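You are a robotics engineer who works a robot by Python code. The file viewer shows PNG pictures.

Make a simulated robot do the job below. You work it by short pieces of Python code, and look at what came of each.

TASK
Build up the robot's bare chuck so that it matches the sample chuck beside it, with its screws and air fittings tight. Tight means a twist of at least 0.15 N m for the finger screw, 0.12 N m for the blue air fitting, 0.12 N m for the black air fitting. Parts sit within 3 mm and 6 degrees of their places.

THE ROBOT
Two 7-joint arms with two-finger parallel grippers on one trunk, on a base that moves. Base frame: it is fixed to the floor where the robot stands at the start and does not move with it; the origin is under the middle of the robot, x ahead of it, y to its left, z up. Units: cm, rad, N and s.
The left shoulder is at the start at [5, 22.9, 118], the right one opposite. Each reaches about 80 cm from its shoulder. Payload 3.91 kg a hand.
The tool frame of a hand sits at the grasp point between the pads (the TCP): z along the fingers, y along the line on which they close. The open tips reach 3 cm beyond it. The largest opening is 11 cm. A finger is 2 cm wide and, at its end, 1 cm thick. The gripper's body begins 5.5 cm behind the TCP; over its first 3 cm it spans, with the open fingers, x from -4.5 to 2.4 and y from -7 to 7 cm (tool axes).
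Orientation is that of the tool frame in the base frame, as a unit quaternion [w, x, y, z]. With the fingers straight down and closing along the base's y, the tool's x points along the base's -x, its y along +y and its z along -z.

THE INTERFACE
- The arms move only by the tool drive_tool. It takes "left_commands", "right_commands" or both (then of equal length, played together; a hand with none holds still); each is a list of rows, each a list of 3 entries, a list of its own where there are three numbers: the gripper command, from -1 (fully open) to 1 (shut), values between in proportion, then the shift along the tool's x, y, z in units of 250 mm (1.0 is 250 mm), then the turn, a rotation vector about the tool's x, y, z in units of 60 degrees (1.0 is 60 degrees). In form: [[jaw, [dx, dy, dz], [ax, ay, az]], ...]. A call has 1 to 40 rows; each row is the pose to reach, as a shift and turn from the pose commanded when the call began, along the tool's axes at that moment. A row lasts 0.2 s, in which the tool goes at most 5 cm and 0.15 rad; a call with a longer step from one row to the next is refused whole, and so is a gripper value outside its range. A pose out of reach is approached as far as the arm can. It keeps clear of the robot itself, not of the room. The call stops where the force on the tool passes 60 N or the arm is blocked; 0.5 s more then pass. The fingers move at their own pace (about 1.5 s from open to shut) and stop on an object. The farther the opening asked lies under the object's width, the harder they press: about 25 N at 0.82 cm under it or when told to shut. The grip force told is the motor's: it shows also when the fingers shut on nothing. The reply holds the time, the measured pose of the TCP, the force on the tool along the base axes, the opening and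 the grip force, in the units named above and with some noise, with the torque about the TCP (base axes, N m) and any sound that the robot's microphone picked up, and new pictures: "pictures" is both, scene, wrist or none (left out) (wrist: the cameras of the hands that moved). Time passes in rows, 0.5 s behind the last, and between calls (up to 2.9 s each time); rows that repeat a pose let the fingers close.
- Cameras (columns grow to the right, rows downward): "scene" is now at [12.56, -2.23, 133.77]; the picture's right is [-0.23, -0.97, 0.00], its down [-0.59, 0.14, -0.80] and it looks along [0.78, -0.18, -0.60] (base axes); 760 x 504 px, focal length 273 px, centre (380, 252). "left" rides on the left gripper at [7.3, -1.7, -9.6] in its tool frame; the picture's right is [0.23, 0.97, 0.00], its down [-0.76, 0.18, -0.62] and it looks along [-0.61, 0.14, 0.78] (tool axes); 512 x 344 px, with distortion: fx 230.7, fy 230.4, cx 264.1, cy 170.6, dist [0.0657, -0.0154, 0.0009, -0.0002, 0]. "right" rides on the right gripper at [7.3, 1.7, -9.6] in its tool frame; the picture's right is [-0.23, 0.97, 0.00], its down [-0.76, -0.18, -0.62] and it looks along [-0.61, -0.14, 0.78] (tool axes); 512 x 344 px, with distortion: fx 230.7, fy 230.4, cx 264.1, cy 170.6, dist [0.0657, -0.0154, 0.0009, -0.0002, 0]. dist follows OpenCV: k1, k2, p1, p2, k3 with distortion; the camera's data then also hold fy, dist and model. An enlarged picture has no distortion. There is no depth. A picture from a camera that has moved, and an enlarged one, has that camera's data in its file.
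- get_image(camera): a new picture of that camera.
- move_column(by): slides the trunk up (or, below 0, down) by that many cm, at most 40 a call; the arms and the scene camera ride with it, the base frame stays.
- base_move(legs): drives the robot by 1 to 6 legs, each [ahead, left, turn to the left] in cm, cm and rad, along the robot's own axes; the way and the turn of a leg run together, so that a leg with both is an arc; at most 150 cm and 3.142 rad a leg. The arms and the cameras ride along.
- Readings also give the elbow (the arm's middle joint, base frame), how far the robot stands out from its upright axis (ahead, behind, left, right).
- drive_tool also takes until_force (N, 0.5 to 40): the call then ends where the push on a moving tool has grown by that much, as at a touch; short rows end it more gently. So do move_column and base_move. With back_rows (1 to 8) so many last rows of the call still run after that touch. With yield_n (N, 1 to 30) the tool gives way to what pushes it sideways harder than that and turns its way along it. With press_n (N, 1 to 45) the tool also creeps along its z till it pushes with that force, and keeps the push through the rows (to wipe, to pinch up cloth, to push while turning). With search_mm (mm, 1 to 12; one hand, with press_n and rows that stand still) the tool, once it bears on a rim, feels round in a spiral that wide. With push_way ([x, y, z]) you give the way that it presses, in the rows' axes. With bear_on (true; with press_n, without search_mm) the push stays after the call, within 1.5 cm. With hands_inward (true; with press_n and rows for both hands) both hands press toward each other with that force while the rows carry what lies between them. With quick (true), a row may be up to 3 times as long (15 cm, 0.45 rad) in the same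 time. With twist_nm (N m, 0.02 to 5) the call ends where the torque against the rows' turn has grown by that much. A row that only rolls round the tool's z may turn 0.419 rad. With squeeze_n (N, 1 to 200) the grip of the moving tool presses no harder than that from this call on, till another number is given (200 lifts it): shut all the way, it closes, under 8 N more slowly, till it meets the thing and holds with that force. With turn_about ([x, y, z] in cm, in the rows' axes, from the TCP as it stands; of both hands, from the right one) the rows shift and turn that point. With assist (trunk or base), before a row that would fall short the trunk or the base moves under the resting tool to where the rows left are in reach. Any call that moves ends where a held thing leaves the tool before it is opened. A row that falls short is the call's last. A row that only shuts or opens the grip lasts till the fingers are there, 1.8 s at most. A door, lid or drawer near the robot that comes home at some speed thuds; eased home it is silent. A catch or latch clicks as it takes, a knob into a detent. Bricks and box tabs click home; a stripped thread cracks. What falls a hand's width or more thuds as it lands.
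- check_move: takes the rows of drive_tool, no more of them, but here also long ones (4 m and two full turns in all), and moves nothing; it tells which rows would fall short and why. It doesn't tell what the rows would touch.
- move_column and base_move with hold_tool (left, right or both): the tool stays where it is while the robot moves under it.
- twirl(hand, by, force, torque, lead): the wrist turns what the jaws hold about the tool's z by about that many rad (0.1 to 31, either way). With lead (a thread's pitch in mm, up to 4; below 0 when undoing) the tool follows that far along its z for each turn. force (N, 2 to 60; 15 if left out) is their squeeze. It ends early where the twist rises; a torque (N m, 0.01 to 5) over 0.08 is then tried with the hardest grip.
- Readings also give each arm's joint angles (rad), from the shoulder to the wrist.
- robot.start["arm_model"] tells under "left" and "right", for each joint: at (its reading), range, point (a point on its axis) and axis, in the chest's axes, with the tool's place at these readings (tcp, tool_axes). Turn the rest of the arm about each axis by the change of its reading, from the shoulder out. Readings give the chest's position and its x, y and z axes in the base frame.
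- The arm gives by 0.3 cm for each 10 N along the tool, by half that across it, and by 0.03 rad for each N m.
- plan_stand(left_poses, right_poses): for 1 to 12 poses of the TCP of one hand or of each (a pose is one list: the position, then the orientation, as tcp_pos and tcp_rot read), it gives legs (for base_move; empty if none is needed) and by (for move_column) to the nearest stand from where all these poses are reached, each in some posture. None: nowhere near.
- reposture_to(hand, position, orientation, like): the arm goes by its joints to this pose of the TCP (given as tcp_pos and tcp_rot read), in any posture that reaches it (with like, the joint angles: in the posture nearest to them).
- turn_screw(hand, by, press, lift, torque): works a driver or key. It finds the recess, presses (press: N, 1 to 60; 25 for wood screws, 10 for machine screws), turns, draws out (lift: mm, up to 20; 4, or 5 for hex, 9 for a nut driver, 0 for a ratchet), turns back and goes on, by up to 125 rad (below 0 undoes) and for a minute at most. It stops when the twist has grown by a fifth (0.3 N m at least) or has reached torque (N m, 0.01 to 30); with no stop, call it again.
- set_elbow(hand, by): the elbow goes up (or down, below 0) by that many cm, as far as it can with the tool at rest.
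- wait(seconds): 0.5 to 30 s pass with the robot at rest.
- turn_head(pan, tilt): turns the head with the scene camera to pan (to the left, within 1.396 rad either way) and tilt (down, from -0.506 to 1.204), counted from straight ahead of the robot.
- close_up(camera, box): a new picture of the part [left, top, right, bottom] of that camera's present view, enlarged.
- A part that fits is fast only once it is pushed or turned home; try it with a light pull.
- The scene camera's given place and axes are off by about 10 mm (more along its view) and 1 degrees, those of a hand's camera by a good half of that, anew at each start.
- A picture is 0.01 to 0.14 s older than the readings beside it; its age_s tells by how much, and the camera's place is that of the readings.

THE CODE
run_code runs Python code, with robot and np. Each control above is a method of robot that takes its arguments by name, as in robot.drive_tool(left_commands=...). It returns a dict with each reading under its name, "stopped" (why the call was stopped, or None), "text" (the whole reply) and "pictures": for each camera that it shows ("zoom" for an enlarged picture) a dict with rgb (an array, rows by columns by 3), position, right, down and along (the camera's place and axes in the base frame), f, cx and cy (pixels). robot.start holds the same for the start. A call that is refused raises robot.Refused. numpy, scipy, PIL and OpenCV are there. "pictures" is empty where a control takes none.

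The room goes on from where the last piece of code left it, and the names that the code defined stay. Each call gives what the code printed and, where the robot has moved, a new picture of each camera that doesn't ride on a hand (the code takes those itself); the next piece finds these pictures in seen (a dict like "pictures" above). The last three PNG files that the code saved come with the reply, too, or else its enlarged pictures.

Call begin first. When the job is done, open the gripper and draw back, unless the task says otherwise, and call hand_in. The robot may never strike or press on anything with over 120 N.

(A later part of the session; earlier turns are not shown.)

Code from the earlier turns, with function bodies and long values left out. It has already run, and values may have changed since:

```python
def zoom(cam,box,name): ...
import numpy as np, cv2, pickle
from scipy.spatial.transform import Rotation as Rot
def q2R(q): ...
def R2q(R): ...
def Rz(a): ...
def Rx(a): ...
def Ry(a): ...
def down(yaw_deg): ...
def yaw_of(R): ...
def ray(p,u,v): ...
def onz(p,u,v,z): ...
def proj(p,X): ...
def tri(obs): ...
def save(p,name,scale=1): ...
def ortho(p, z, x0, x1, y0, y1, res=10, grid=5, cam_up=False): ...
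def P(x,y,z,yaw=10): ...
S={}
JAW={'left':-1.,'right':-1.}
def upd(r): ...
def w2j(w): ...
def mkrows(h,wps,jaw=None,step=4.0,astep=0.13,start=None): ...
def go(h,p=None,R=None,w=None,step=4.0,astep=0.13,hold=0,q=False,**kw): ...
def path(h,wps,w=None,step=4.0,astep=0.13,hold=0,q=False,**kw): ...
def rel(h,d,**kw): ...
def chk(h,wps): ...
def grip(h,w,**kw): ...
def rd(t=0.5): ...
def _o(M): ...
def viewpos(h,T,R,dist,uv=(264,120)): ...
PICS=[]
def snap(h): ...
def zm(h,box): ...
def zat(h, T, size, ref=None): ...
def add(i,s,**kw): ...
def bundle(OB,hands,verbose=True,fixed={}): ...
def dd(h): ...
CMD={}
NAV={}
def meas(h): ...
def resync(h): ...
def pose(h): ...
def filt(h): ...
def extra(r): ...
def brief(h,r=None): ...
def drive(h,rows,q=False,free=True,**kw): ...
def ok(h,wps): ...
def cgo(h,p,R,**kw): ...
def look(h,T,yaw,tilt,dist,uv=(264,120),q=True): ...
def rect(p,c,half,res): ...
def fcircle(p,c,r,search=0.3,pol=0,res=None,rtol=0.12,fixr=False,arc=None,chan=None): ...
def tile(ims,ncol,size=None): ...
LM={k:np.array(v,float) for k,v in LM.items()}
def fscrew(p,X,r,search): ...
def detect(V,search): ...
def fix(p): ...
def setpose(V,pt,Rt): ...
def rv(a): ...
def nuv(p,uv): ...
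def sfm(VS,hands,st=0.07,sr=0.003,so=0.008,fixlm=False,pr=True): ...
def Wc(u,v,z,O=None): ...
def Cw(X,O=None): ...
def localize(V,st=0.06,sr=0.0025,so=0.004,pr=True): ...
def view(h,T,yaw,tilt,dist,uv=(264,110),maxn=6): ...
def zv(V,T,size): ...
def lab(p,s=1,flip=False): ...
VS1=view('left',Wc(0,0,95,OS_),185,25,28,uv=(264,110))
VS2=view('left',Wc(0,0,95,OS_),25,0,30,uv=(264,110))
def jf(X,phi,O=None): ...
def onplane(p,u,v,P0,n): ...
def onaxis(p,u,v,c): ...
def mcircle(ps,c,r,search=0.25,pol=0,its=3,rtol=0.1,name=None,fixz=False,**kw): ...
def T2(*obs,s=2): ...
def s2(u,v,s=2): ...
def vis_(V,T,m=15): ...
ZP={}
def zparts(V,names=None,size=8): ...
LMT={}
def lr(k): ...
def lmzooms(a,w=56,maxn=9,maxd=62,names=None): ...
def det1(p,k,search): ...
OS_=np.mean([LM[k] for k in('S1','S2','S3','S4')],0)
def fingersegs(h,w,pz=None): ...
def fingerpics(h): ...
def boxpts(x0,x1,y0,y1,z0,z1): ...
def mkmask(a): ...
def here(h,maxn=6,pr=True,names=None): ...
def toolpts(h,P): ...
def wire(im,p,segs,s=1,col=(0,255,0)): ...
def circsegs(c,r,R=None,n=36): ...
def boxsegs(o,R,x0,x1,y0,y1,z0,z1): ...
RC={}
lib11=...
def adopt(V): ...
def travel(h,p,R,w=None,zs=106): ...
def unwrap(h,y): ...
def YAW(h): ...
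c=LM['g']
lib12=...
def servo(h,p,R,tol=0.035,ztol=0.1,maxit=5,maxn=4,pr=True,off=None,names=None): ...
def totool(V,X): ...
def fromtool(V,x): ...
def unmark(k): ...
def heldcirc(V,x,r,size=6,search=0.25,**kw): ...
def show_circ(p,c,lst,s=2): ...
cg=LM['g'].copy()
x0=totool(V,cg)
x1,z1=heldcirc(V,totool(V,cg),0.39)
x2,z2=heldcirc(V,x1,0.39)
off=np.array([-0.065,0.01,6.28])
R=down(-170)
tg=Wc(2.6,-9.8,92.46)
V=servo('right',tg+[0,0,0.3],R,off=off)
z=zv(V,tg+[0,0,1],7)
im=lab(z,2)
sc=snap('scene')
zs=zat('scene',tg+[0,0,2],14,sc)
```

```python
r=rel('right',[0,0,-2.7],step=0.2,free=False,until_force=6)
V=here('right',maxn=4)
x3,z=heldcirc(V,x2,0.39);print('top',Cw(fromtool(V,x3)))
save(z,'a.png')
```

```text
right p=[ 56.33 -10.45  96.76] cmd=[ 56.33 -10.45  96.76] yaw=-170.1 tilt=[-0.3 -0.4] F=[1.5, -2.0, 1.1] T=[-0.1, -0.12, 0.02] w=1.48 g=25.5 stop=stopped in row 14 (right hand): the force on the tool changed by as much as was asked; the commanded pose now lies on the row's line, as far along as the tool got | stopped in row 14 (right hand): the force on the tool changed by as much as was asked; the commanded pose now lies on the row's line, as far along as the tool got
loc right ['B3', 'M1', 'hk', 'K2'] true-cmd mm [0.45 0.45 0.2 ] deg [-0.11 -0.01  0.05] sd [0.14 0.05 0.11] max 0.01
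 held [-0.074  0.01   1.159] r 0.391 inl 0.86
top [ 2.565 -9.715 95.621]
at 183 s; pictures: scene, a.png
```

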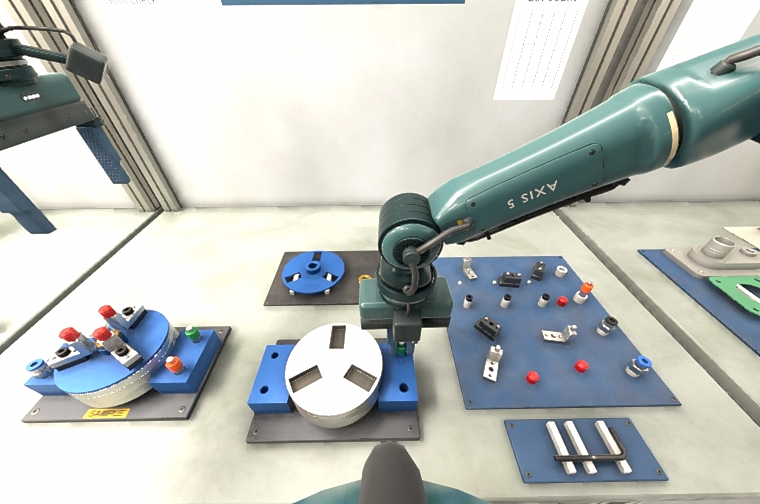

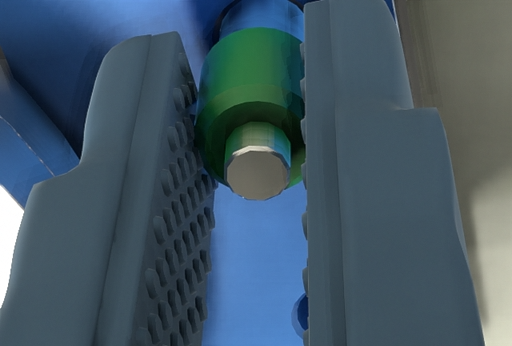

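```python
def still(h,n): return [[JAW[h],[0,0,0],[0,0,0]]]*n
r=drive('right',still('right',8),press_n=14)
V=here('right',maxn=4)
x3,z=heldcirc(V,x2,0.39);print('top',Cw(fromtool(V,x3)))
print(r['text'])
```

```text
right p=[ 56.31 -10.43  96.74] cmd=[ 56.31 -10.43  96.74] yaw=-170.0 tilt=[-0.5 -0.5] F=[1.4, -4.5, 12.7] T=[-0.17, -0.05, -0.04] w=1.48 g=24.9 stop=None
loc right ['B3', 'M1', 'hk', 'K2'] true-cmd mm [0.45 0.45 0.2 ] deg [ 0.03 -0.03 -0.05] sd [0.14 0.05 0.11] max 0.01
 held [-0.077  0.007  1.159] r 0.391 inl 0.89
top [ 2.549 -9.69  95.6  ]
clock: 184.7
left_tcp_pos: [57.89, 29.78, 117.87]
left_tcp_rot: [-0.001, 0.767, -0.642, 0.0]
left_ft_force: [0.1, -0.6, 0.6]
left_mean force: [-0.04, -0.04, 0.14]
left_wrist_torque: [0.01, -0.01, -0.01]
left_grip_width: 10.99
left_grip_force: 0.0
left_joint angles: [2.428, 1.054, -2.107, 1.623, -1.168, 1.784, -1.047]
left_elbow: [29.78, 38.04, 129.59]
right_tcp_pos: [56.31, -10.43, 96.74]
right_tcp_rot: [0.005, 0.996, 0.087, 0.004]
right_ft_force: [1.4, -4.5, 12.7]
right_mean force: [2.01, -4.24, 12.53]
right_wrist_torque: [-0.17, -0.05, -0.04]
right_grip_width: 1.48
right_grip_force: 24.9
right_joint angles: [2.021, 0.251, -2.091, 1.986, -1.297, 1.063, 1.527]
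right_elbow: [57.57, -36.55, 130.05]
right joints allow a turn about the tool's z of: [1.92, -4.538]
trunk travel left (down, up): [-39.7, 10.6]
robot x, y, heading: [21.07, -13.01, 0.153]
stands out: [50.2, 29.5, 55.8, 35.3]
chest position: [20.65, -13.01, 117.73]
chest axes: [[0.9883, 0.1525, 0.0007], [-0.1525, 0.9883, 0.0004], [-0.0006, -0.0005, 1.0]]
head pan, tilt: [0.0, 0.7]
at 185 s; pictures: scene, 682_zoom.png, 683_zoom.png, 684_zoom.png
```

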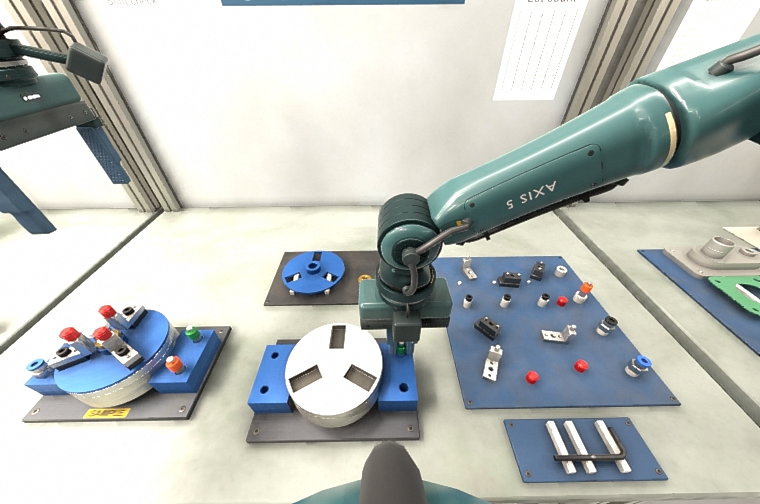

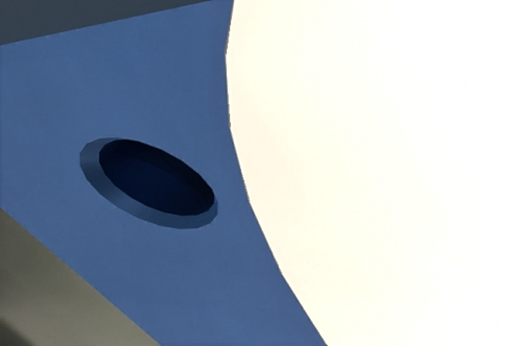

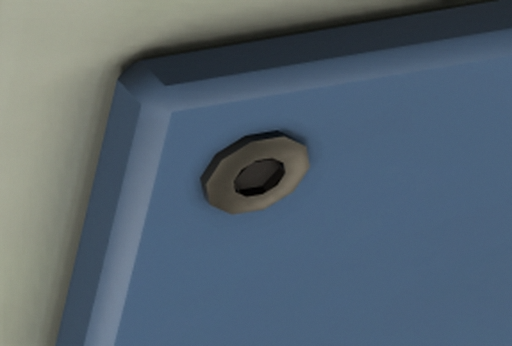

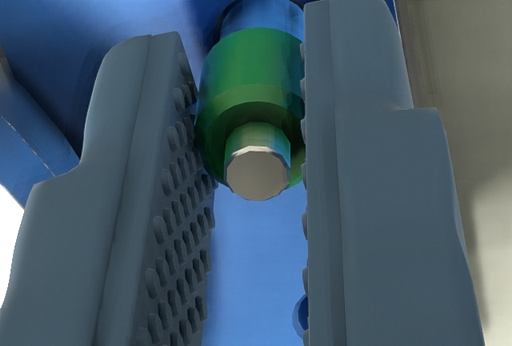

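```python
r=rd(0.5);print(r['right_mean force'],r['right_tcp_pos'])
resync('right')
for i in range(3):
    r=rel('right',[0,0,0.1],step=0.1,hold=2,free=False,until_force=5); print(r.get('right_mean force'))
V=here('right',maxn=4)
x3,z=heldcirc(V,x2,0.39);print('top',Cw(fromtool(V,x3)));save(z,'a.png')
```

```text
[2.01, -4.72, 12.39] [56.31, -10.43, 96.74]
right p=[ 56.31 -10.43  96.74] cmd=[ 56.31 -10.43  96.84] yaw=-169.9 tilt=[-0.5 -0.5] F=[2.3, -4.7, 9.8] T=[-0.15, -0.05, 0.03] w=1.48 g=24.8 stop=None
[2.1, -4.07, 10.29]
right p=[ 56.32 -10.43  96.74] cmd=[ 56.31 -10.43  96.94] yaw=-169.9 tilt=[-0.4 -0.4] F=[1.7, -3.4, 8.5] T=[-0.09, -0.1, 0.0] w=1.48 g=24.7 stop=None
[2.12, -3.69, 7.47]
right p=[ 56.32 -10.44  96.75] cmd=[ 56.31 -10.43  97.04] yaw=-169.9 tilt=[-0.4 -0.4] F=[2.7, -3.7, 5.8] T=[-0.09, -0.12, -0.02] w=1.48 g=25.0 stop=None
[2.46, -3.22, 5.63]
loc right ['B3', 'M1', 'hk', 'K2'] true-cmd mm [ 0.47  0.44 -2.65] deg [ 0.03 -0.03 -0.03] sd [0.14 0.06 0.11] max 0.02
 held [-0.078  0.004  1.159] r 0.391 inl 0.88
top [ 2.549 -9.689 95.615]
at 188 s; pictures: scene, a.png
```

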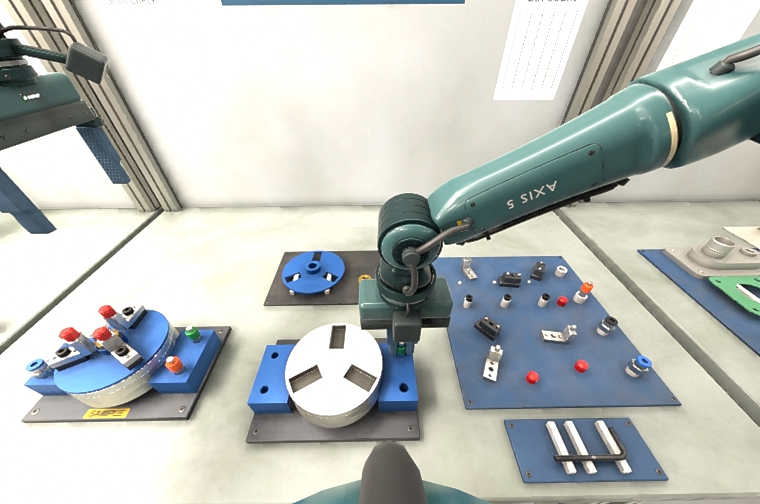

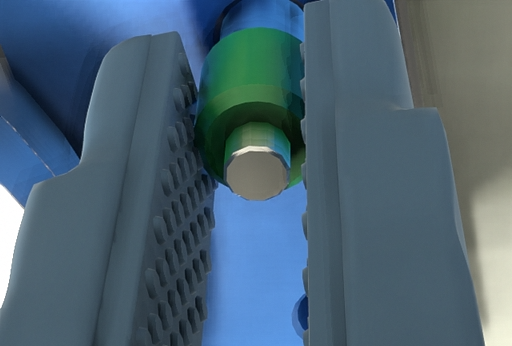

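```python
r=rel('right',[0.06,-0.08,0.15],step=0.1,hold=2,free=False); print(r.get('right_mean force'))
for i in range(3):
    r=rel('right',[0,0,0.1],step=0.1,hold=2,free=False,until_force=5); print(r.get('right_mean force'))
V=here('right',maxn=4)
x3,z=heldcirc(V,x2,0.39);print('top',Cw(fromtool(V,x3)));save(z,'a.png')
```

```text
right p=[ 56.34 -10.46  96.76] cmd=[ 56.37 -10.51  97.19] yaw=-170.0 tilt=[-0.3 -0.3] F=[1.5, -1.0, -0.4] T=[-0.01, -0.1, 0.0] w=1.48 g=25.6 stop=None
[0.5, -0.67, -0.17]
right p=[ 56.34 -10.46  96.76] cmd=[ 56.37 -10.51  97.29] yaw=-170.0 tilt=[-0.3 -0.3] F=[0.3, -0.6, 0.6] T=[0.01, -0.06, 0.01] w=1.48 g=24.7 stop=None
[0.51, -0.33, -0.27]
right p=[ 56.4  -10.49  96.9 ] cmd=[ 56.37 -10.51  97.39] yaw=-170.0 tilt=[-0.3 -0.3] F=[0.7, 0.3, -0.3] T=[0.0, -0.01, 0.01] w=1.48 g=25.3 stop=None
[0.47, -0.31, 0.25]
right p=[ 56.31 -10.48  96.92] cmd=[ 56.37 -10.51  97.49] yaw=-170.0 tilt=[-0.6 -0.2] F=[1.3, -1.5, -1.3] T=[-0.09, -0.02, 0.01] w=1.48 g=24.8 stop=None
[0.48, -1.77, -0.85]
loc right ['B3', 'M1', 'K2', 'B2'] true-cmd mm [ 0.05  1.26 -5.26] deg [-0.01  0.13 -0.02] sd [0.14 0.06 0.06] max 0.04
 held [-0.078  0.003  1.159] r 0.390 inl 0.88
top [ 2.564 -9.689 95.805]
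at 191 s; pictures: scene, a.png
```

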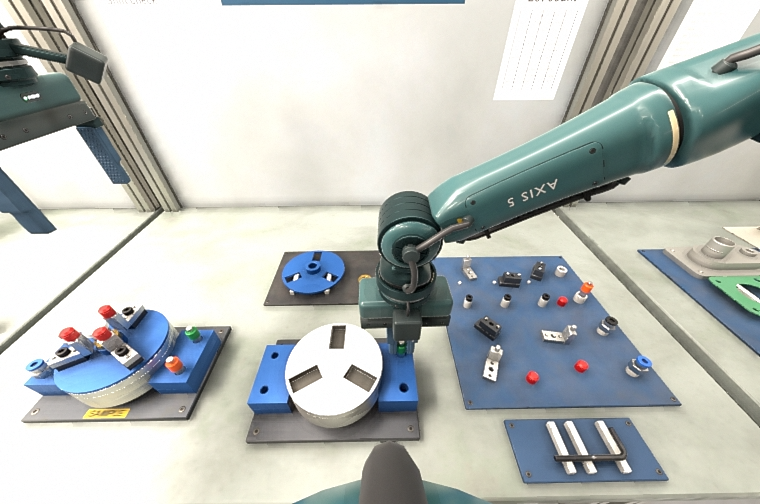

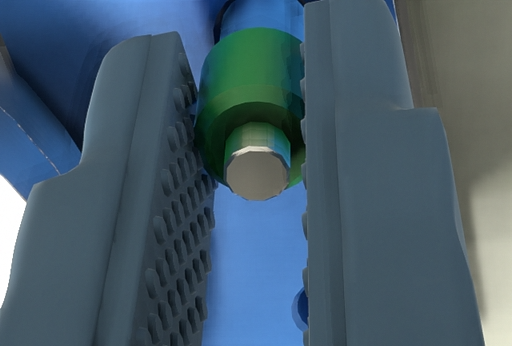

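```python
for V_ in (VS1,VS2): setpose(V_,*V_['true'])
c,rr,v=mcircle([PICS[164],PICS[171]],Wc(-2.6,-9.8,95.55,OS_),0.39,search=0.1,rtol=0.07,name='sample orange');print(Cw(c,OS_))
r=drive('right',still('right',12),press_n=22)
V=here('right',maxn=4)
x3,z=heldcirc(V,x2,0.39);print('top',Cw(fromtool(V,x3)))
def unload(h,tol=1.5,n=3):
    for i in range(n):
        F=np.array(rd(0.5)[h+'_mean force'])
        if np.linalg.norm(F)<tol: break
        rel(h,F*[0.015,0.015,0.038],q=True,free=False,hold=1,step=0.5)
    print(' unloaded',F); resync(h)
unload('right')
grip('right',3.0,q=True)
V=here('right',maxn=4);adopt(V)
x3,z=heldcirc(V,totool(V,Wc(2.6,-9.8,95.6)),0.39);print('top',Cw(fromtool(V,x3)));save(z,'a.png')
rel('right',[0,0,6],step=1.5,q=True)
```

```text
sample orange [48.86  21.685 95.608] r [np.float64(0.394), np.float64(0.385)] inl [np.float64(0.72), np.float64(0.71)] e [0.012 0.012]
[-2.607 -9.796 95.608]
right p=[ 56.41 -10.4   96.36] cmd=[ 56.41 -10.4   96.36] yaw=-170.0 tilt=[-0.3 -0.6] F=[0.1, -4.2, 20.5] T=[-0.15, -0.03, -0.02] w=1.46 g=25.1 stop=None
loc right ['B3', 'M1', 'hk', 'K2'] true-cmd mm [-0.08  0.05  0.97] deg [-0.    0.06 -0.01] sd [0.13 0.05 0.11] max 0.02
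 held [-0.271 -0.054  1.157] r 0.402 inl 0.85
top [ 2.4   -9.646 95.297]
 unloaded [-0.13 -0.5  -0.33]
loc right ['B3', 'ho', 'M1', 'hk'] true-cmd mm [0.05 0.03 1.13] deg [-0.16  0.53  0.  ] sd [0.2  0.05 0.14] max 0.08
 held [-0.145  0.062  0.885] r 0.390 inl 0.90
top [ 2.561 -9.778 95.6  ]
at 198 s; pictures: scene, a.png
```

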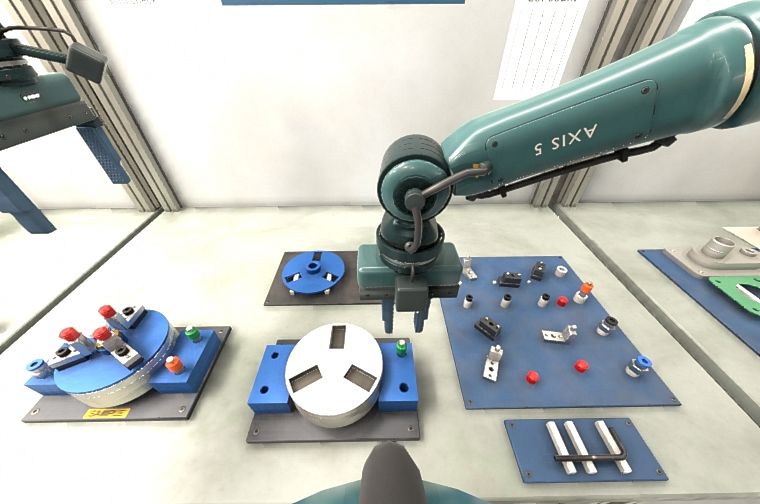

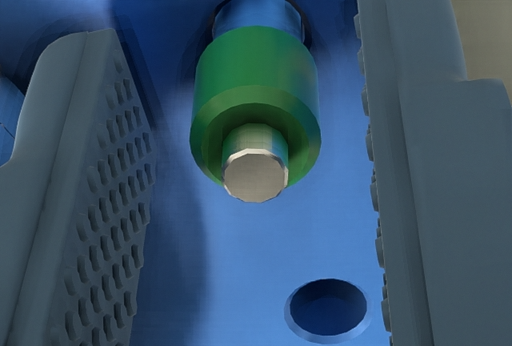

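```python
lib13=r'''
def still(h,n): return [[JAW[h],[0,0,0],[0,0,0]]]*n
def unload(h,tol=1.5,n=3):
    for i in range(n):
        F=np.array(rd(0.5)[h+'_mean force'])
        if np.linalg.norm(F)<tol: break
        rel(h,F*[0.015,0.015,0.038],q=True,free=False,hold=1,step=0.5)
    print(' unloaded',F); resync(h)
def approach(h,c,R,ztcp,w,up=3.0,zs=104,tol=0.05,off=(0,0,0)):
    off=np.array(off,float);p=np.array([c[0],c[1],ztcp])
    travel(h,p+[0,0,up]-R@off,R,w=w,zs=zs)
    servo(h,p+[0,0,up],R,tol=0.12,ztol=0.25,off=off)
    r=go(h,p-R@off,R,step=0.6,q=True,hold=1,free=False,until_force=4)
    if r['stopped']: raise Exception('touched on the way down')
    return servo(h,p,R,tol=tol,off=off)
def hover(h,tg,R,off,gap=0.3,up=1.5,zs=104,tol=0.035):
    travel(h,tg+[0,0,up]-R@off,R,zs=zs)
    servo(h,tg+[0,0,up],R,off=off,tol=0.12,ztol=0.2)
    r=go(h,tg+[0,0,gap]-R@off,R,q=True,hold=1,step=0.4,free=False,until_force=4)
    if r['stopped']: raise Exception('touched on the way down')
    return servo(h,tg+[0,0,gap],R,off=off,tol=tol)
'''
open('lib.py','a').write(lib13); exec(lib13)
c=LM['o'].copy();R=down(-170)
V=approach('right',c,R,94.7,3.4)
unmark('o');x0=totool(V,c);print(x0)
grip('right',0,squeeze_n=200)
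V=here('right',maxn=4);adopt(V)
x1,z1=heldcirc(V,totool(V,c),0.39)
rel('right',[0,0,3],step=0.6,free=False,until_force=12)
off=np.array([(x0[0]+x1[0])/2,0.01,x1[2]+5.12]);tg=Wc(-2.6,-9.8,92.46)
unmark('ho')
V=hover('right',tg,R,off)
x2,z2=heldcirc(V,x1,0.39)
z=zv(V,tg+[0,0,1],7);im=lab(z,2)
wire(im,z,circsegs(fromtool(V,off),0.6),2);wire(im,z,circsegs(tg,0.73),2,(255,0,0));save(im,'a.png')
```

```text
servo ['o', 'r3', 't3', 'kf'] err mm [-0.19 -0.2   1.5 ] deg [ 0.08  0.07 -0.18] sd [0.07 0.06 0.12]
 servo ['o', 't3', 't2'] err mm [-0.28 -0.55 -0.56] deg [-0.01 -0.2   0.13] sd [0.19 0.04 0.26]
 servo ['o', 't3', 't2'] err mm [-0.49 -0.68  0.24] deg [ 0.03 -0.27  0.1 ] sd [0.19 0.04 0.26]
 servo ['o', 't3', 't2'] err mm [-0.68 -0.64  0.26] deg [ 0.08 -0.29  0.08] sd [0.19 0.04 0.26]
 servo ['o', 't3', 't2'] err mm [-0.47  0.4  -0.75] deg [ 0.08 -0.15  0.17] sd [0.2  0.04 0.28]
 servo ['o', 't3', 't2'] err mm [-0.64 -0.2  -0.8 ] deg [ 0.08 -0.13  0.15] sd [0.19 0.04 0.26]
 servo ['o', 't3', 't2'] err mm [ 0.2  -0.14  0.04] deg [ 0.13 -0.14  0.11] sd [0.19 0.04 0.27]
[0.02  0.015 1.087]
right p=[ 75.56 -45.09  94.77] cmd=[ 75.55 -45.03  94.7 ] yaw=-169.9 tilt=[ 0.5 -0.5] F=[0.1, -0.3, -0.2] T=[0.01, 0.0, 0.02] w=1.44 g=24.9 stop=None
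loc right ['r3', 't3', 't2'] true-cmd mm [ 0.54 -0.31  0.43] deg [ 0.48 -0.14  0.15] sd [0.23 0.06 0.32] max 0.16
 held [-0.012 -0.011  1.13 ] r 0.395 inl 0.96
right p=[ 75.62 -45.1   97.82] cmd=[ 75.6  -45.06  97.74] yaw=-169.9 tilt=[ 0.5 -0.5] F=[0.1, -0.4, -0.5] T=[-0.03, 0.0, 0.03] w=1.44 g=24.8 stop=None
 servo ['M1', 'K2', 'hb', 'K1'] err mm [2.69 0.81 3.23] deg [-0.14  0.53 -0.07] sd [0.18 0.18 0.09]
 servo ['M1', 'K2', 'hb', 'K1'] err mm [-0.02  0.72 -0.03] deg [-0.03  0.08 -0.07] sd [0.14 0.15 0.08]
 servo ['M1', 'K2', 'hb', 'K1'] err mm [-0.38  0.15 -0.39] deg [ 0.    0.13 -0.07] sd [0.13 0.15 0.08]
 servo ['M1', 'K2', 'hb', 'K1'] err mm [-0.34  0.35 -0.4 ] deg [-0.03  0.14 -0.07] sd [0.12 0.15 0.08]
 servo ['M1', 'K2', 'hb', 'K1'] err mm [ 0.96  0.5  -0.31] deg [ 0.11 -0.25 -0.07] sd [0.14 0.16 0.09]
 servo ['M1', 'K2', 'hb', 'K1'] err mm [ 0.15  0.16 -0.46] deg [ 0.08 -0.18 -0.12] sd [0.12 0.15 0.08]
 held [-0.003 -0.006  1.13 ] r 0.394 inl 0.90
at 218 s; pictures: scene, a.png
```

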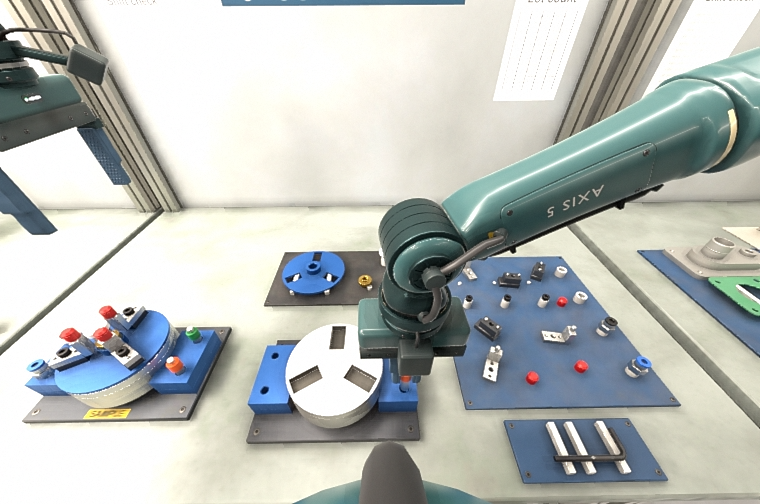

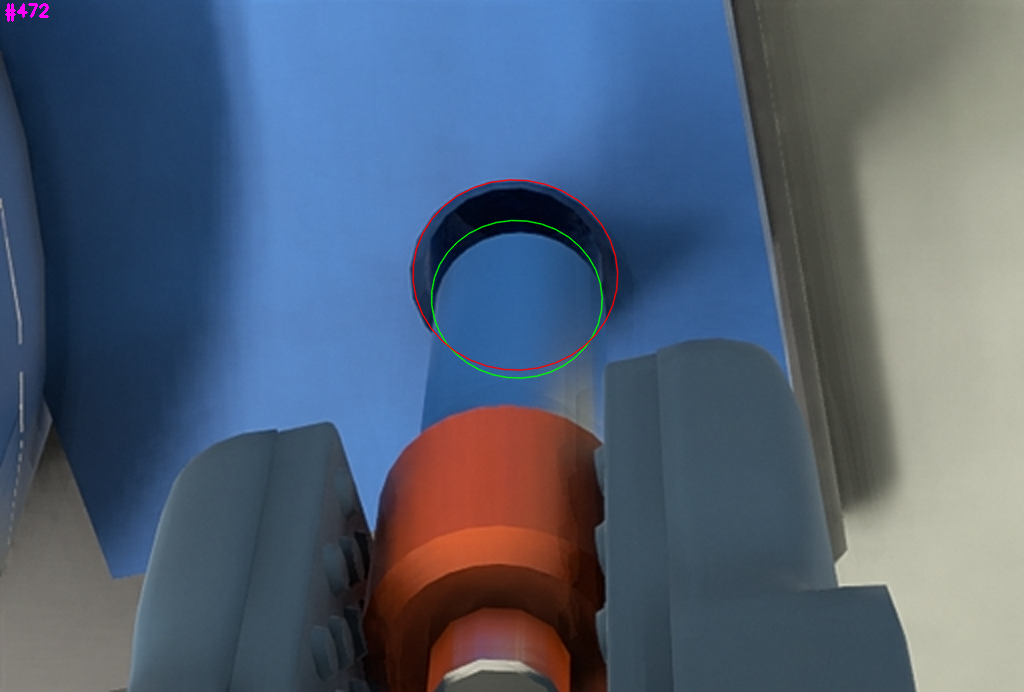

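```python
r=rel('right',[0,0,-2.7],step=0.2,free=False,until_force=6)
r=drive('right',still('right',8),press_n=13)
V=here('right',maxn=4)
x3,z=heldcirc(V,x2,0.39);print('top',Cw(fromtool(V,x3)))
if fromtool(V,x3)[2]<95.75:
    unload('right')
    grip('right',3.0,q=True)
    V=here('right',maxn=4);adopt(V)
    x3,z=heldcirc(V,totool(V,Wc(-2.6,-9.8,95.6)),0.39);print('top',Cw(fromtool(V,x3)))
    rel('right',[0,0,6],step=1.5,q=True)
save(z,'a.png')
# hex flats of the fittings on the mat
ims=[]
for Z,k in (('KF','kf'),('BF','bf')):
    for p in ZP[Z]:
        im,_,_=rect(p,[LM[k][0],LM[k][1],90.65],1.6,100); ims.append(im)
save(tile(ims,5),'b.png')
```

```text
right p=[ 51.22 -11.27  96.64] cmd=[ 51.22 -11.27  96.64] yaw=-169.9 tilt=[-0.   0.2] F=[-0.7, -0.1, 1.0] T=[0.03, -0.02, 0.0] w=1.44 g=25.0 stop=stopped in row 14 (right hand): the force on the tool changed by as much as was asked; the commanded pose now lies on the row's line, as far along as the tool got | stopped in row 14 (right hand): the force on the tool changed by as much as was asked; the commanded pose now lies on the row's line, as far along as the tool got
right p=[ 51.22 -11.24  96.62] cmd=[ 51.22 -11.24  96.62] yaw=-170.0 tilt=[-0.1 -0. ] F=[0.2, -1.6, 12.8] T=[-0.12, -0.04, -0.02] w=1.44 g=25.0 stop=None
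loc right ['M1', 'K2', 'K1'] true-cmd mm [ 0.25 -0.3   0.46] deg [-0.12  0.1   0.04] sd [0.14 0.14 0.4 ] max 0.01
 held [-0.001 -0.006  1.13 ] r 0.393 inl 0.88
top [-2.573 -9.717 95.536]
 unloaded [0.14 0.68 0.08]
loc right ['M1', 'K2', 'K1'] true-cmd mm [ 0.35 -0.57 -0.39] deg [-0.05  0.07 -0.06] sd [0.13 0.14 0.38] max 0.01
 held [-0.054  0.005  1.001] r 0.391 inl 0.88
top [-2.624 -9.834 95.6  ]
at 226 s; pictures: scene, a.png, b.png
```

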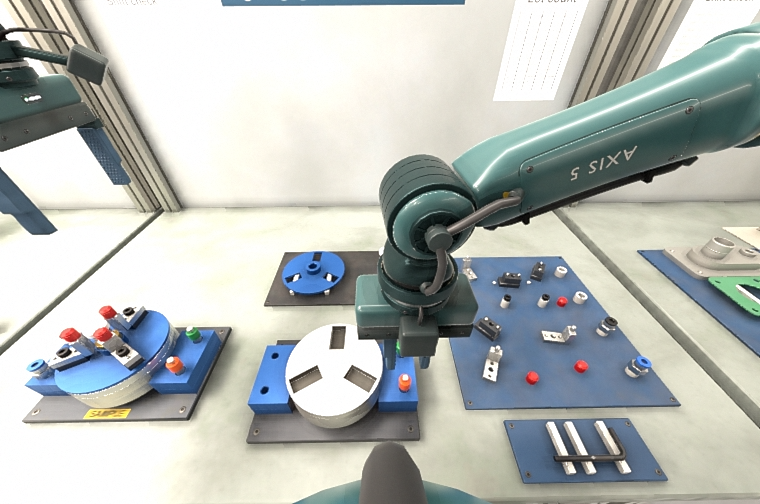

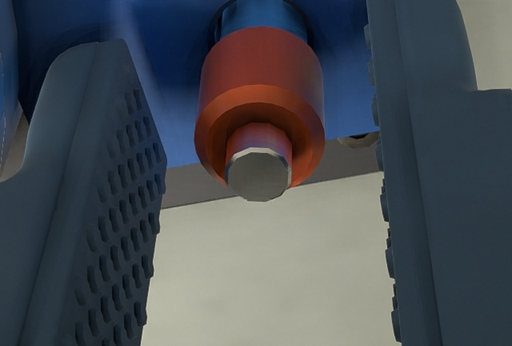

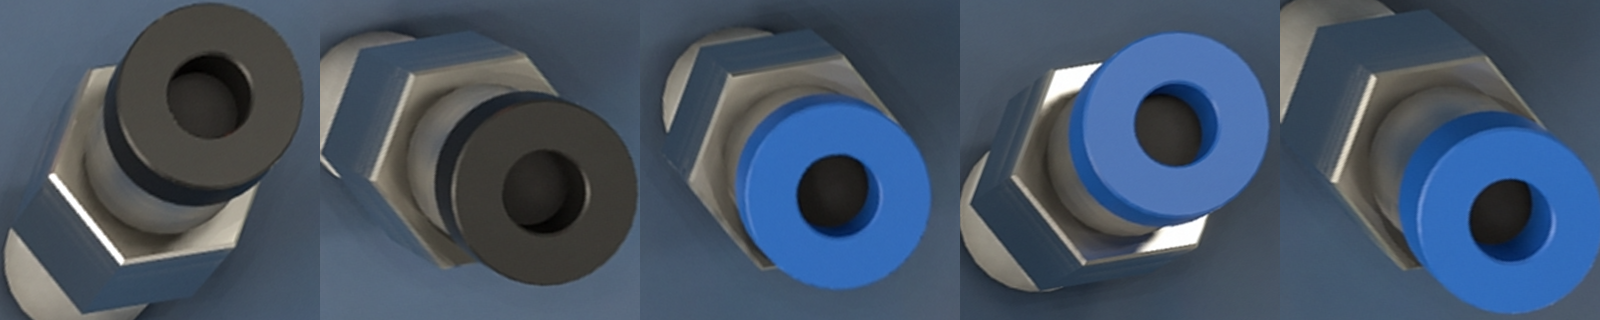

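```python
cgo('left',[52,42,120],down(100),q=True)
for yw in (80,39,-100,-260): print(yw,chk('right',[(Wc(0,0,104),down((yw-170)/2)),(Wc(-2.6,9.8,104),down(yw)),(Wc(-2.6,9.8,95.5),down(yw)),(Wc(2.6,9.8,95.5),down(yw))])[:200])
c=LM['kf'].copy();R=down(-20.7)
V=approach('right',c,R,92.85,3.6,up=2.8)
z=zv(V,c-[0,0,1],8); save(show_circ(z,c,[(0.9,c[2]),(1.1,90.65)]),'a.png')
```

```text
big tracking error [-0.43 -0.17 -0.29]
80 right hand would fall short: row 12, 13, 14, 15, 16, 17, 18, 19 (row 12: the arm would meet the robot's body; short by 0.2 cm and 1.134 rad; another posture of the arm reaches the last pose; with assi
39 right hand would fall short: row 13, 14, 15, 16, 17 (row 13: the arm would meet the robot's body; short by 0.3 cm and 1.292 rad; another posture of the arm reaches the last pose; with assist the robot
-100 every row is in reach
-260 right hand would fall short: row 6, 7, 8, 9 (row 6: the arm would meet the robot's body; short by 0.5 cm and 0.035 rad; another posture of the arm reaches the last pose; with assist the robot looks fo
 servo ['bf', 'kf', 't3', 'r3'] err mm [ 0.86 -0.26 -1.32] deg [ 0.03  0.13 -0.07] sd [0.06 0.08 0.08]
 servo ['bf', 'kf', 't3', 'r3'] err mm [-1.18 -0.46 -0.55] deg [-0.04  0.07 -0.06] sd [0.03 0.05 0.07]
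 servo ['bf', 'kf', 't3', 'r3'] err mm [-1.15 -0.51 -0.92] deg [-0.05  0.11 -0.07] sd [0.03 0.05 0.07]
 servo ['bf', 'kf', 't3', 'r3'] err mm [ 0.61 -0.17  0.07] deg [ 0.03 -0.25  0.39] sd [0.03 0.05 0.07]
 servo ['bf', 'kf', 't3', 'r3'] err mm [-0.27 -0.24 -0.03] deg [-0.   -0.12  0.22] sd [0.03 0.04 0.07]
at 238 s; pictures: scene, a.png
```

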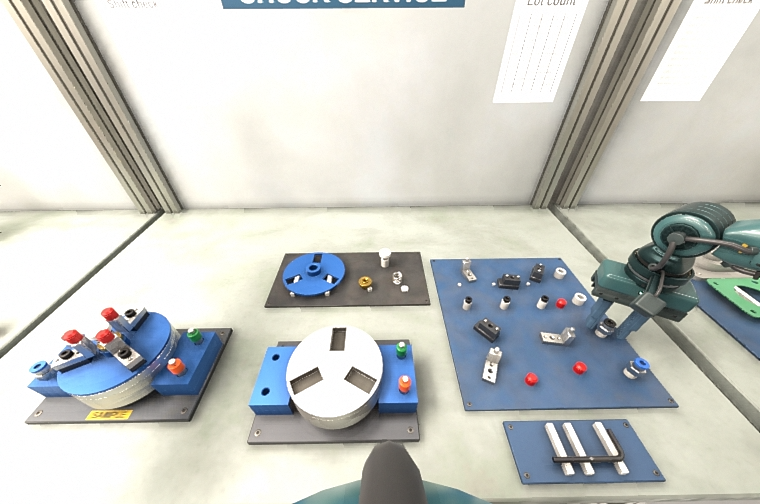

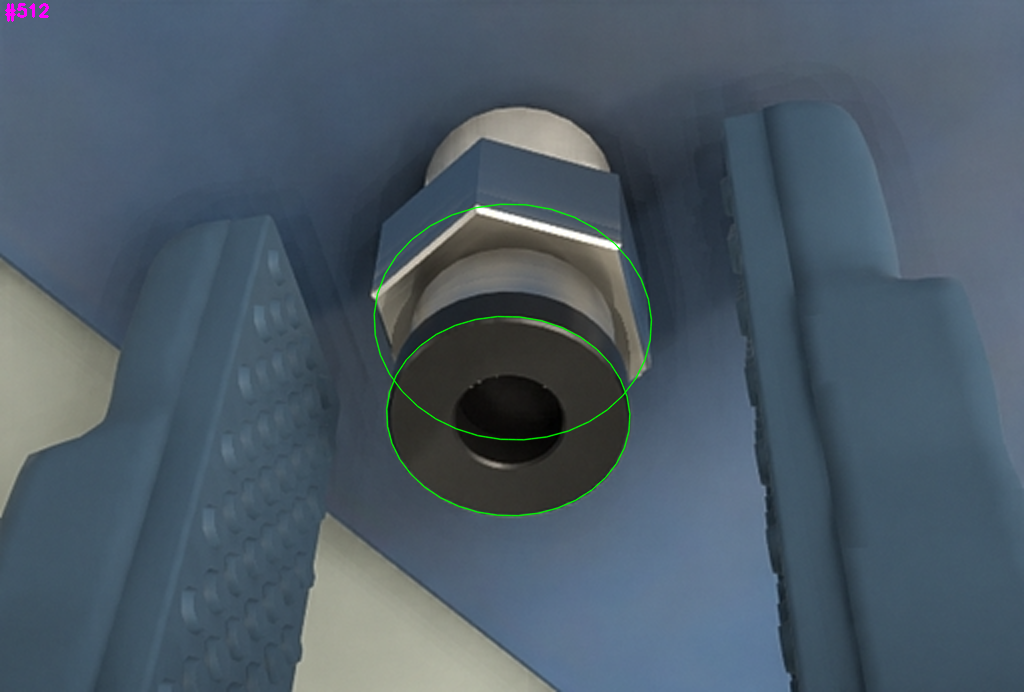

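```python
unmark('kf');x0=totool(V,c);print(x0)
grip('right',0)
V=here('right',maxn=4);adopt(V)
x1,z1=heldcirc(V,totool(V,c),0.9)
rel('right',[0,0,3],step=0.6,free=False,until_force=12)
V=here('right',maxn=4);adopt(V)
x2,z2=heldcirc(V,x1,0.9,size=8); save(z2,'a.png',2)
rel('right',[0,0,7],step=2,q=True)
for hole in ((2.6,9.8),(-2.6,9.8)):
  for y0,y1 in ((-20,20),(-20,60),(-20,-150),(-100,-200),(-100,-250)):
    print(hole,y0,y1,chk('right',[(Wc(*hole,103),down(y0)),(Wc(*hole,96.5),down(y0)),(Wc(*hole,96),down(y1))])[:130])
```

```text
[ 0.014 -0.031  0.928]
right p=[ 68.2  -46.28  92.85] cmd=[ 68.2  -46.24  92.85] yaw=-21.0 tilt=[0. 0.] F=[-0.1, -0.4, 0.9] T=[0.05, -0.01, 0.01] w=1.89 g=24.7 stop=None
loc right ['bf', 't3', 'r3', 'M4'] true-cmd mm [ 0.1   0.03 -0.08] deg [ 0.09 -0.05  0.03] sd [0.04 0.04 0.05] max 0.06
 held [0.03  0.009 0.92 ] r 0.894 inl 0.82
right p=[ 68.22 -46.34  95.77] cmd=[ 68.21 -46.24  95.84] yaw=-21.0 tilt=[ 0.1 -0. ] F=[0.8, -0.4, -0.7] T=[-0.01, 0.04, 0.03] w=1.89 g=24.7 stop=None
loc right ['bf', 't3', 'r3', 'M4'] true-cmd mm [ 0.47 -0.63 -0.94] deg [-0.01 -0.08 -0.01] sd [0.06 0.07 0.05] max 0.04
 held [0.033 0.004 0.92 ] r 0.898 inl 0.79
(2.6, 9.8) -20 20 every row is in reach
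(2.6, 9.8) -20 60 every row is in reach
(2.6, 9.8) -20 -150 every row is in reach
(2.6, 9.8) -100 -200 every row is in reach
(2.6, 9.8) -100 -250 right hand would fall short: row 16, 17, 18 (row 16: joint 7 at its end (1 is at the shoulder); short by 0.0 cm and 0.873 rad; ano
(-2.6, 9.8) -20 20 every row is in reach
(-2.6, 9.8) -20 60 every row is in reach
(-2.6, 9.8) -20 -150 every row is in reach
(-2.6, 9.8) -100 -200 every row is in reach
(-2.6, 9.8) -100 -250 right hand would fall short: row 16, 17, 18 (row 16: joint 7 at its end (1 is at the shoulder); short by 0.0 cm and 0.681 rad; ano
at 242 s; pictures: scene, a.png
```

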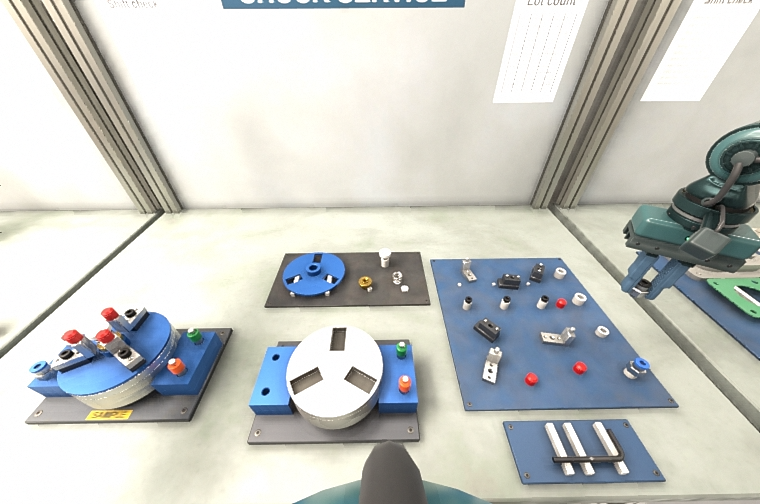

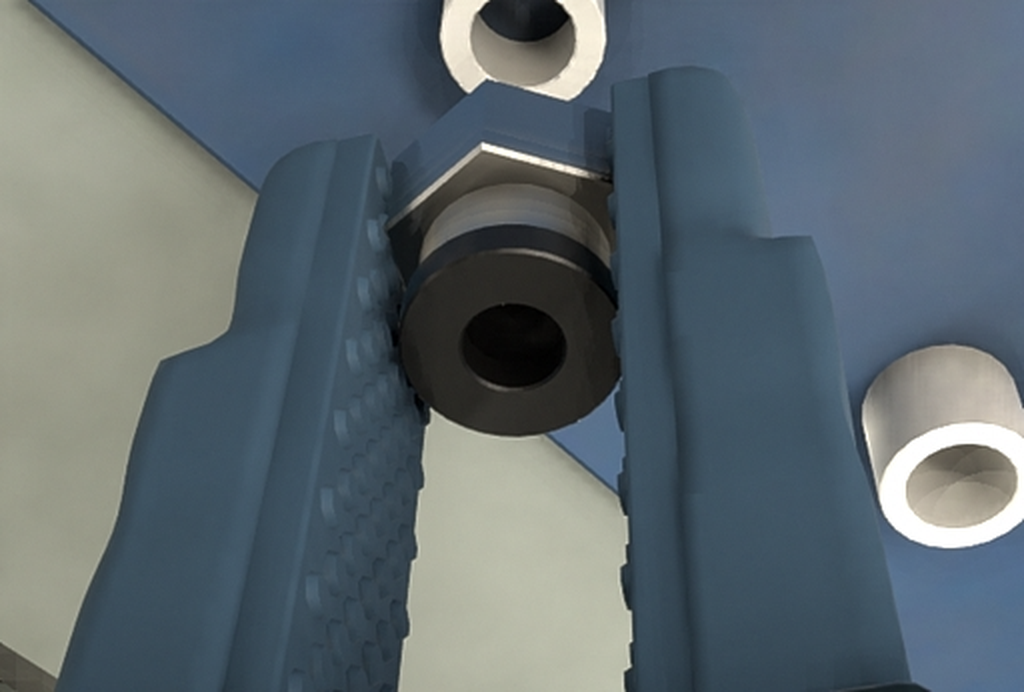

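```python
R=down(60);off=np.array([0.03,0.005,4.4]);tg=Wc(2.6,9.8,92.46)
unmark('hk')
travel('right',Wc(8,0,104),down(-20),zs=103)
V=hover('right',tg,R,off,gap=0.5,zs=103)
sc=snap('scene');zs=zat('scene',tg+[0,0,1.5],9,sc);save(zs,'b.png')
z=zv(V,tg+[0,0,1],7);im=lab(z,2)
wire(im,z,circsegs(fromtool(V,off),0.5),2);wire(im,z,circsegs(tg,0.61),2,(255,0,0));save(im,'a.png')
```

```text
CHECK: right hand would fall short: row 12, 13, 14, 15, 16 (row 12: joint 7 at its end (1 is at the shoulder); short by 0.2 cm and 1.082 rad; another posture of the arm reaches the last pose; with assist the robot looks for a place from which the rows are in reach)
Traceback (most recent call last):
  File "code59", line 5, in <module>
    V=hover('right',tg,R,off,gap=0.5,zs=103)
Exception: unreachable
at 245 s; pictures: scene
```

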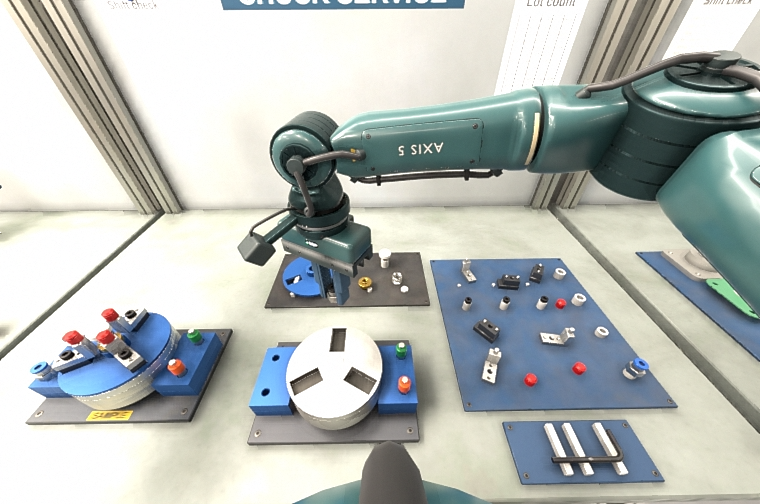

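```python
YC={'right':-90,'left':150}
def unwrap(h,y):
    c=YC[h]; return (y-c+180)%360-180+c
V=hover('right',tg,R,off,gap=0.5,zs=103)
sc=snap('scene');zs=zat('scene',tg+[0,0,1.5],9,sc);save(zs,'b.png')
z=zv(V,tg+[0,0,1],7);im=lab(z,2)
wire(im,z,circsegs(fromtool(V,off),0.5),2);wire(im,z,circsegs(tg,0.61),2,(255,0,0));save(im,'a.png')
print(S['right_joint angles'])
```

```text
big tracking error [-0.402 -0.101 -0.23 ]
 servo ['hb', 'B1', 'S4'] err mm [3.55 1.07 2.51] deg [ 0.11  0.05 -0.31] sd [0.1  0.06 0.23]
 servo ['hb', 'S4'] err mm [-0.12  0.54 -0.49] deg [ 0.04  0.01 -0.25] sd [0.15 0.07 0.44]
 servo ['hb', 'S4'] err mm [-0.52  0.24  0.35] deg [0.01 0.08 0.23] sd [0.13 0.09 0.44]
 servo ['hb', 'S4'] err mm [-0.34  0.23  0.32] deg [0.02 0.09 0.22] sd [0.13 0.09 0.43]
 servo ['hb', 'S4'] err mm [-0.35  0.24  0.29] deg [0.02 0.09 0.22] sd [0.13 0.09 0.43]
 servo ['hb', 'S4'] err mm [ 0.17 -0.76 -0.38] deg [-0.   -0.05 -0.23] sd [0.13 0.08 0.44]
 servo ['hb', 'S4'] err mm [ 0.1   0.11 -0.04] deg [ 0.01 -0.08 -0.26] sd [0.13 0.09 0.43]
[1.642, -0.257, -1.707, 1.36, -1.47, 1.436, -2.436]
at 253 s; pictures: scene, b.png, a.png
```

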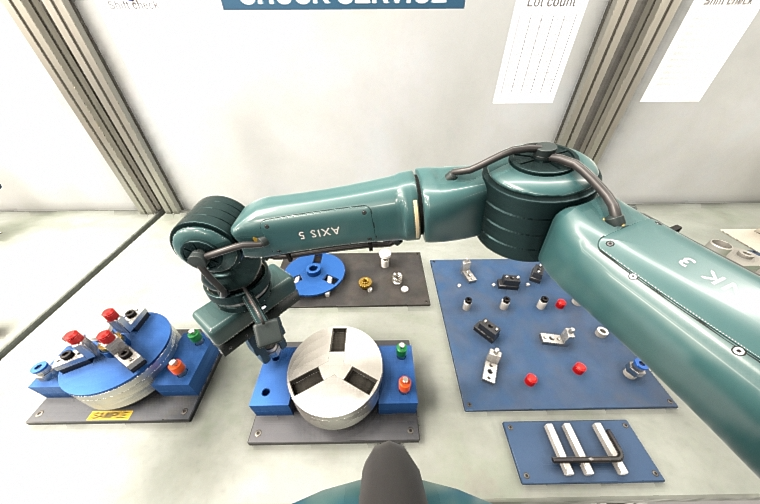

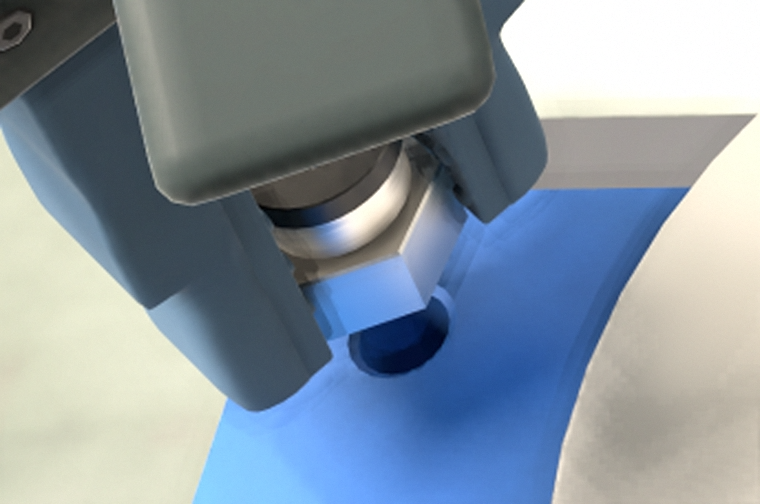

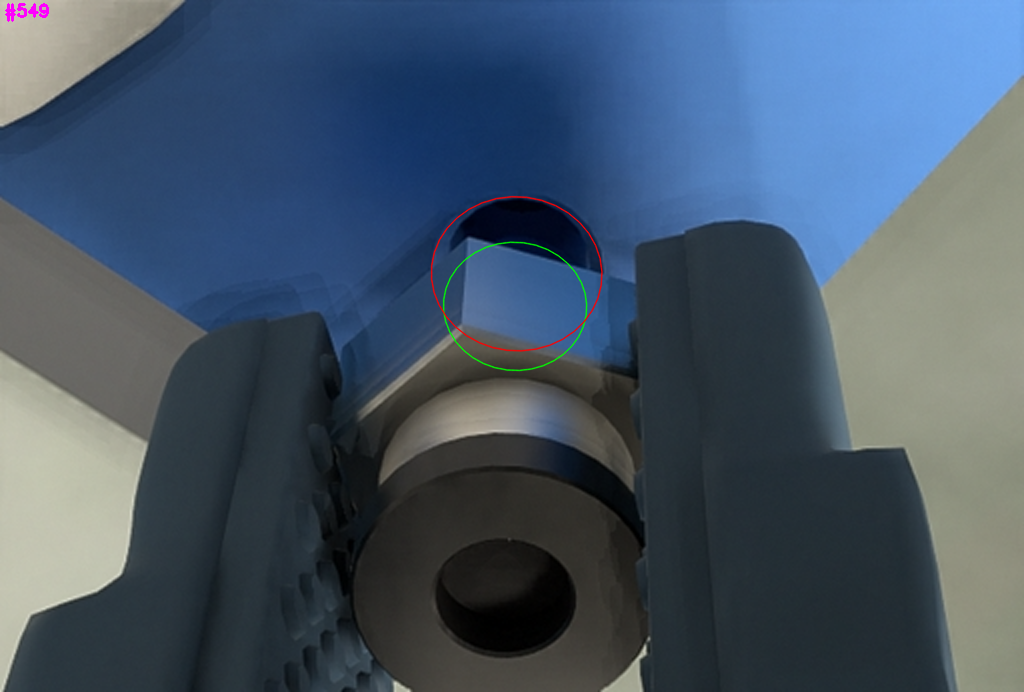

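```python
r=rel('right',[0,0,-1.6],step=0.12,free=False,until_force=4)
V=here('right',maxn=4)
x3,z=heldcirc(V,x2,0.9,size=8);print('top',Cw(fromtool(V,x3)),'hex bottom gap',fromtool(V,[0,0,3.2])[2]-92.46)
for V_ in (VS1,VS2): setpose(V_,*V_['true'])
o=fcircle(PICS[172],Wc(2.6,9.8,94.74,OS_),0.9,0.3,0,rtol=0.07);print('sample black',onaxis(PICS[172],*o['uv'],Wc(2.6,9.8,0,OS_)),o['r'])
o=fcircle(PICS[172],Wc(-2.6,9.8,94.74,OS_),0.9,0.3,0,rtol=0.07);print('sample blue',onaxis(PICS[172],*o['uv'],Wc(-2.6,9.8,0,OS_)),o['r'])
sc=snap('scene');zs=zat('scene',tg+[0,0,1.5],9,sc);save(zs,'b.png')
```

```text
right p=[53.19  8.78 95.99] cmd=[53.19  8.78 95.99] yaw=60.3 tilt=[-0.1 -0.1] F=[0.4, -0.7, 0.3] T=[0.04, -0.04, -0.01] w=1.89 g=24.9 stop=stopped in row 14 (right hand): the force on the tool changed by as much as was asked; the commanded pose now lies on the row's line, as far along as the tool got | stopped in row 14 (right hand): the force on the tool changed by as much as was asked; the commanded pose now lies on the row's line, as far along as the tool got
loc right ['hb', 'B1', 'S4'] true-cmd mm [0.18 0.61 1.48] deg [ 0.09 -0.01 -0.01] sd [0.08 0.05 0.23] max 0.01
 held [0.023 0.    0.92 ] r 0.891 inl 0.93
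top [ 2.604  9.792 95.218] hex bottom gap 0.4784795463740181
sample black (np.float64(94.88289361274987), np.float64(0.012332190477838555)) 0.8943769771616058
sample blue (np.float64(94.88754627090512), np.float64(0.0036103294793139464)) 0.8884041254881048
at 256 s; pictures: scene, b.png
```

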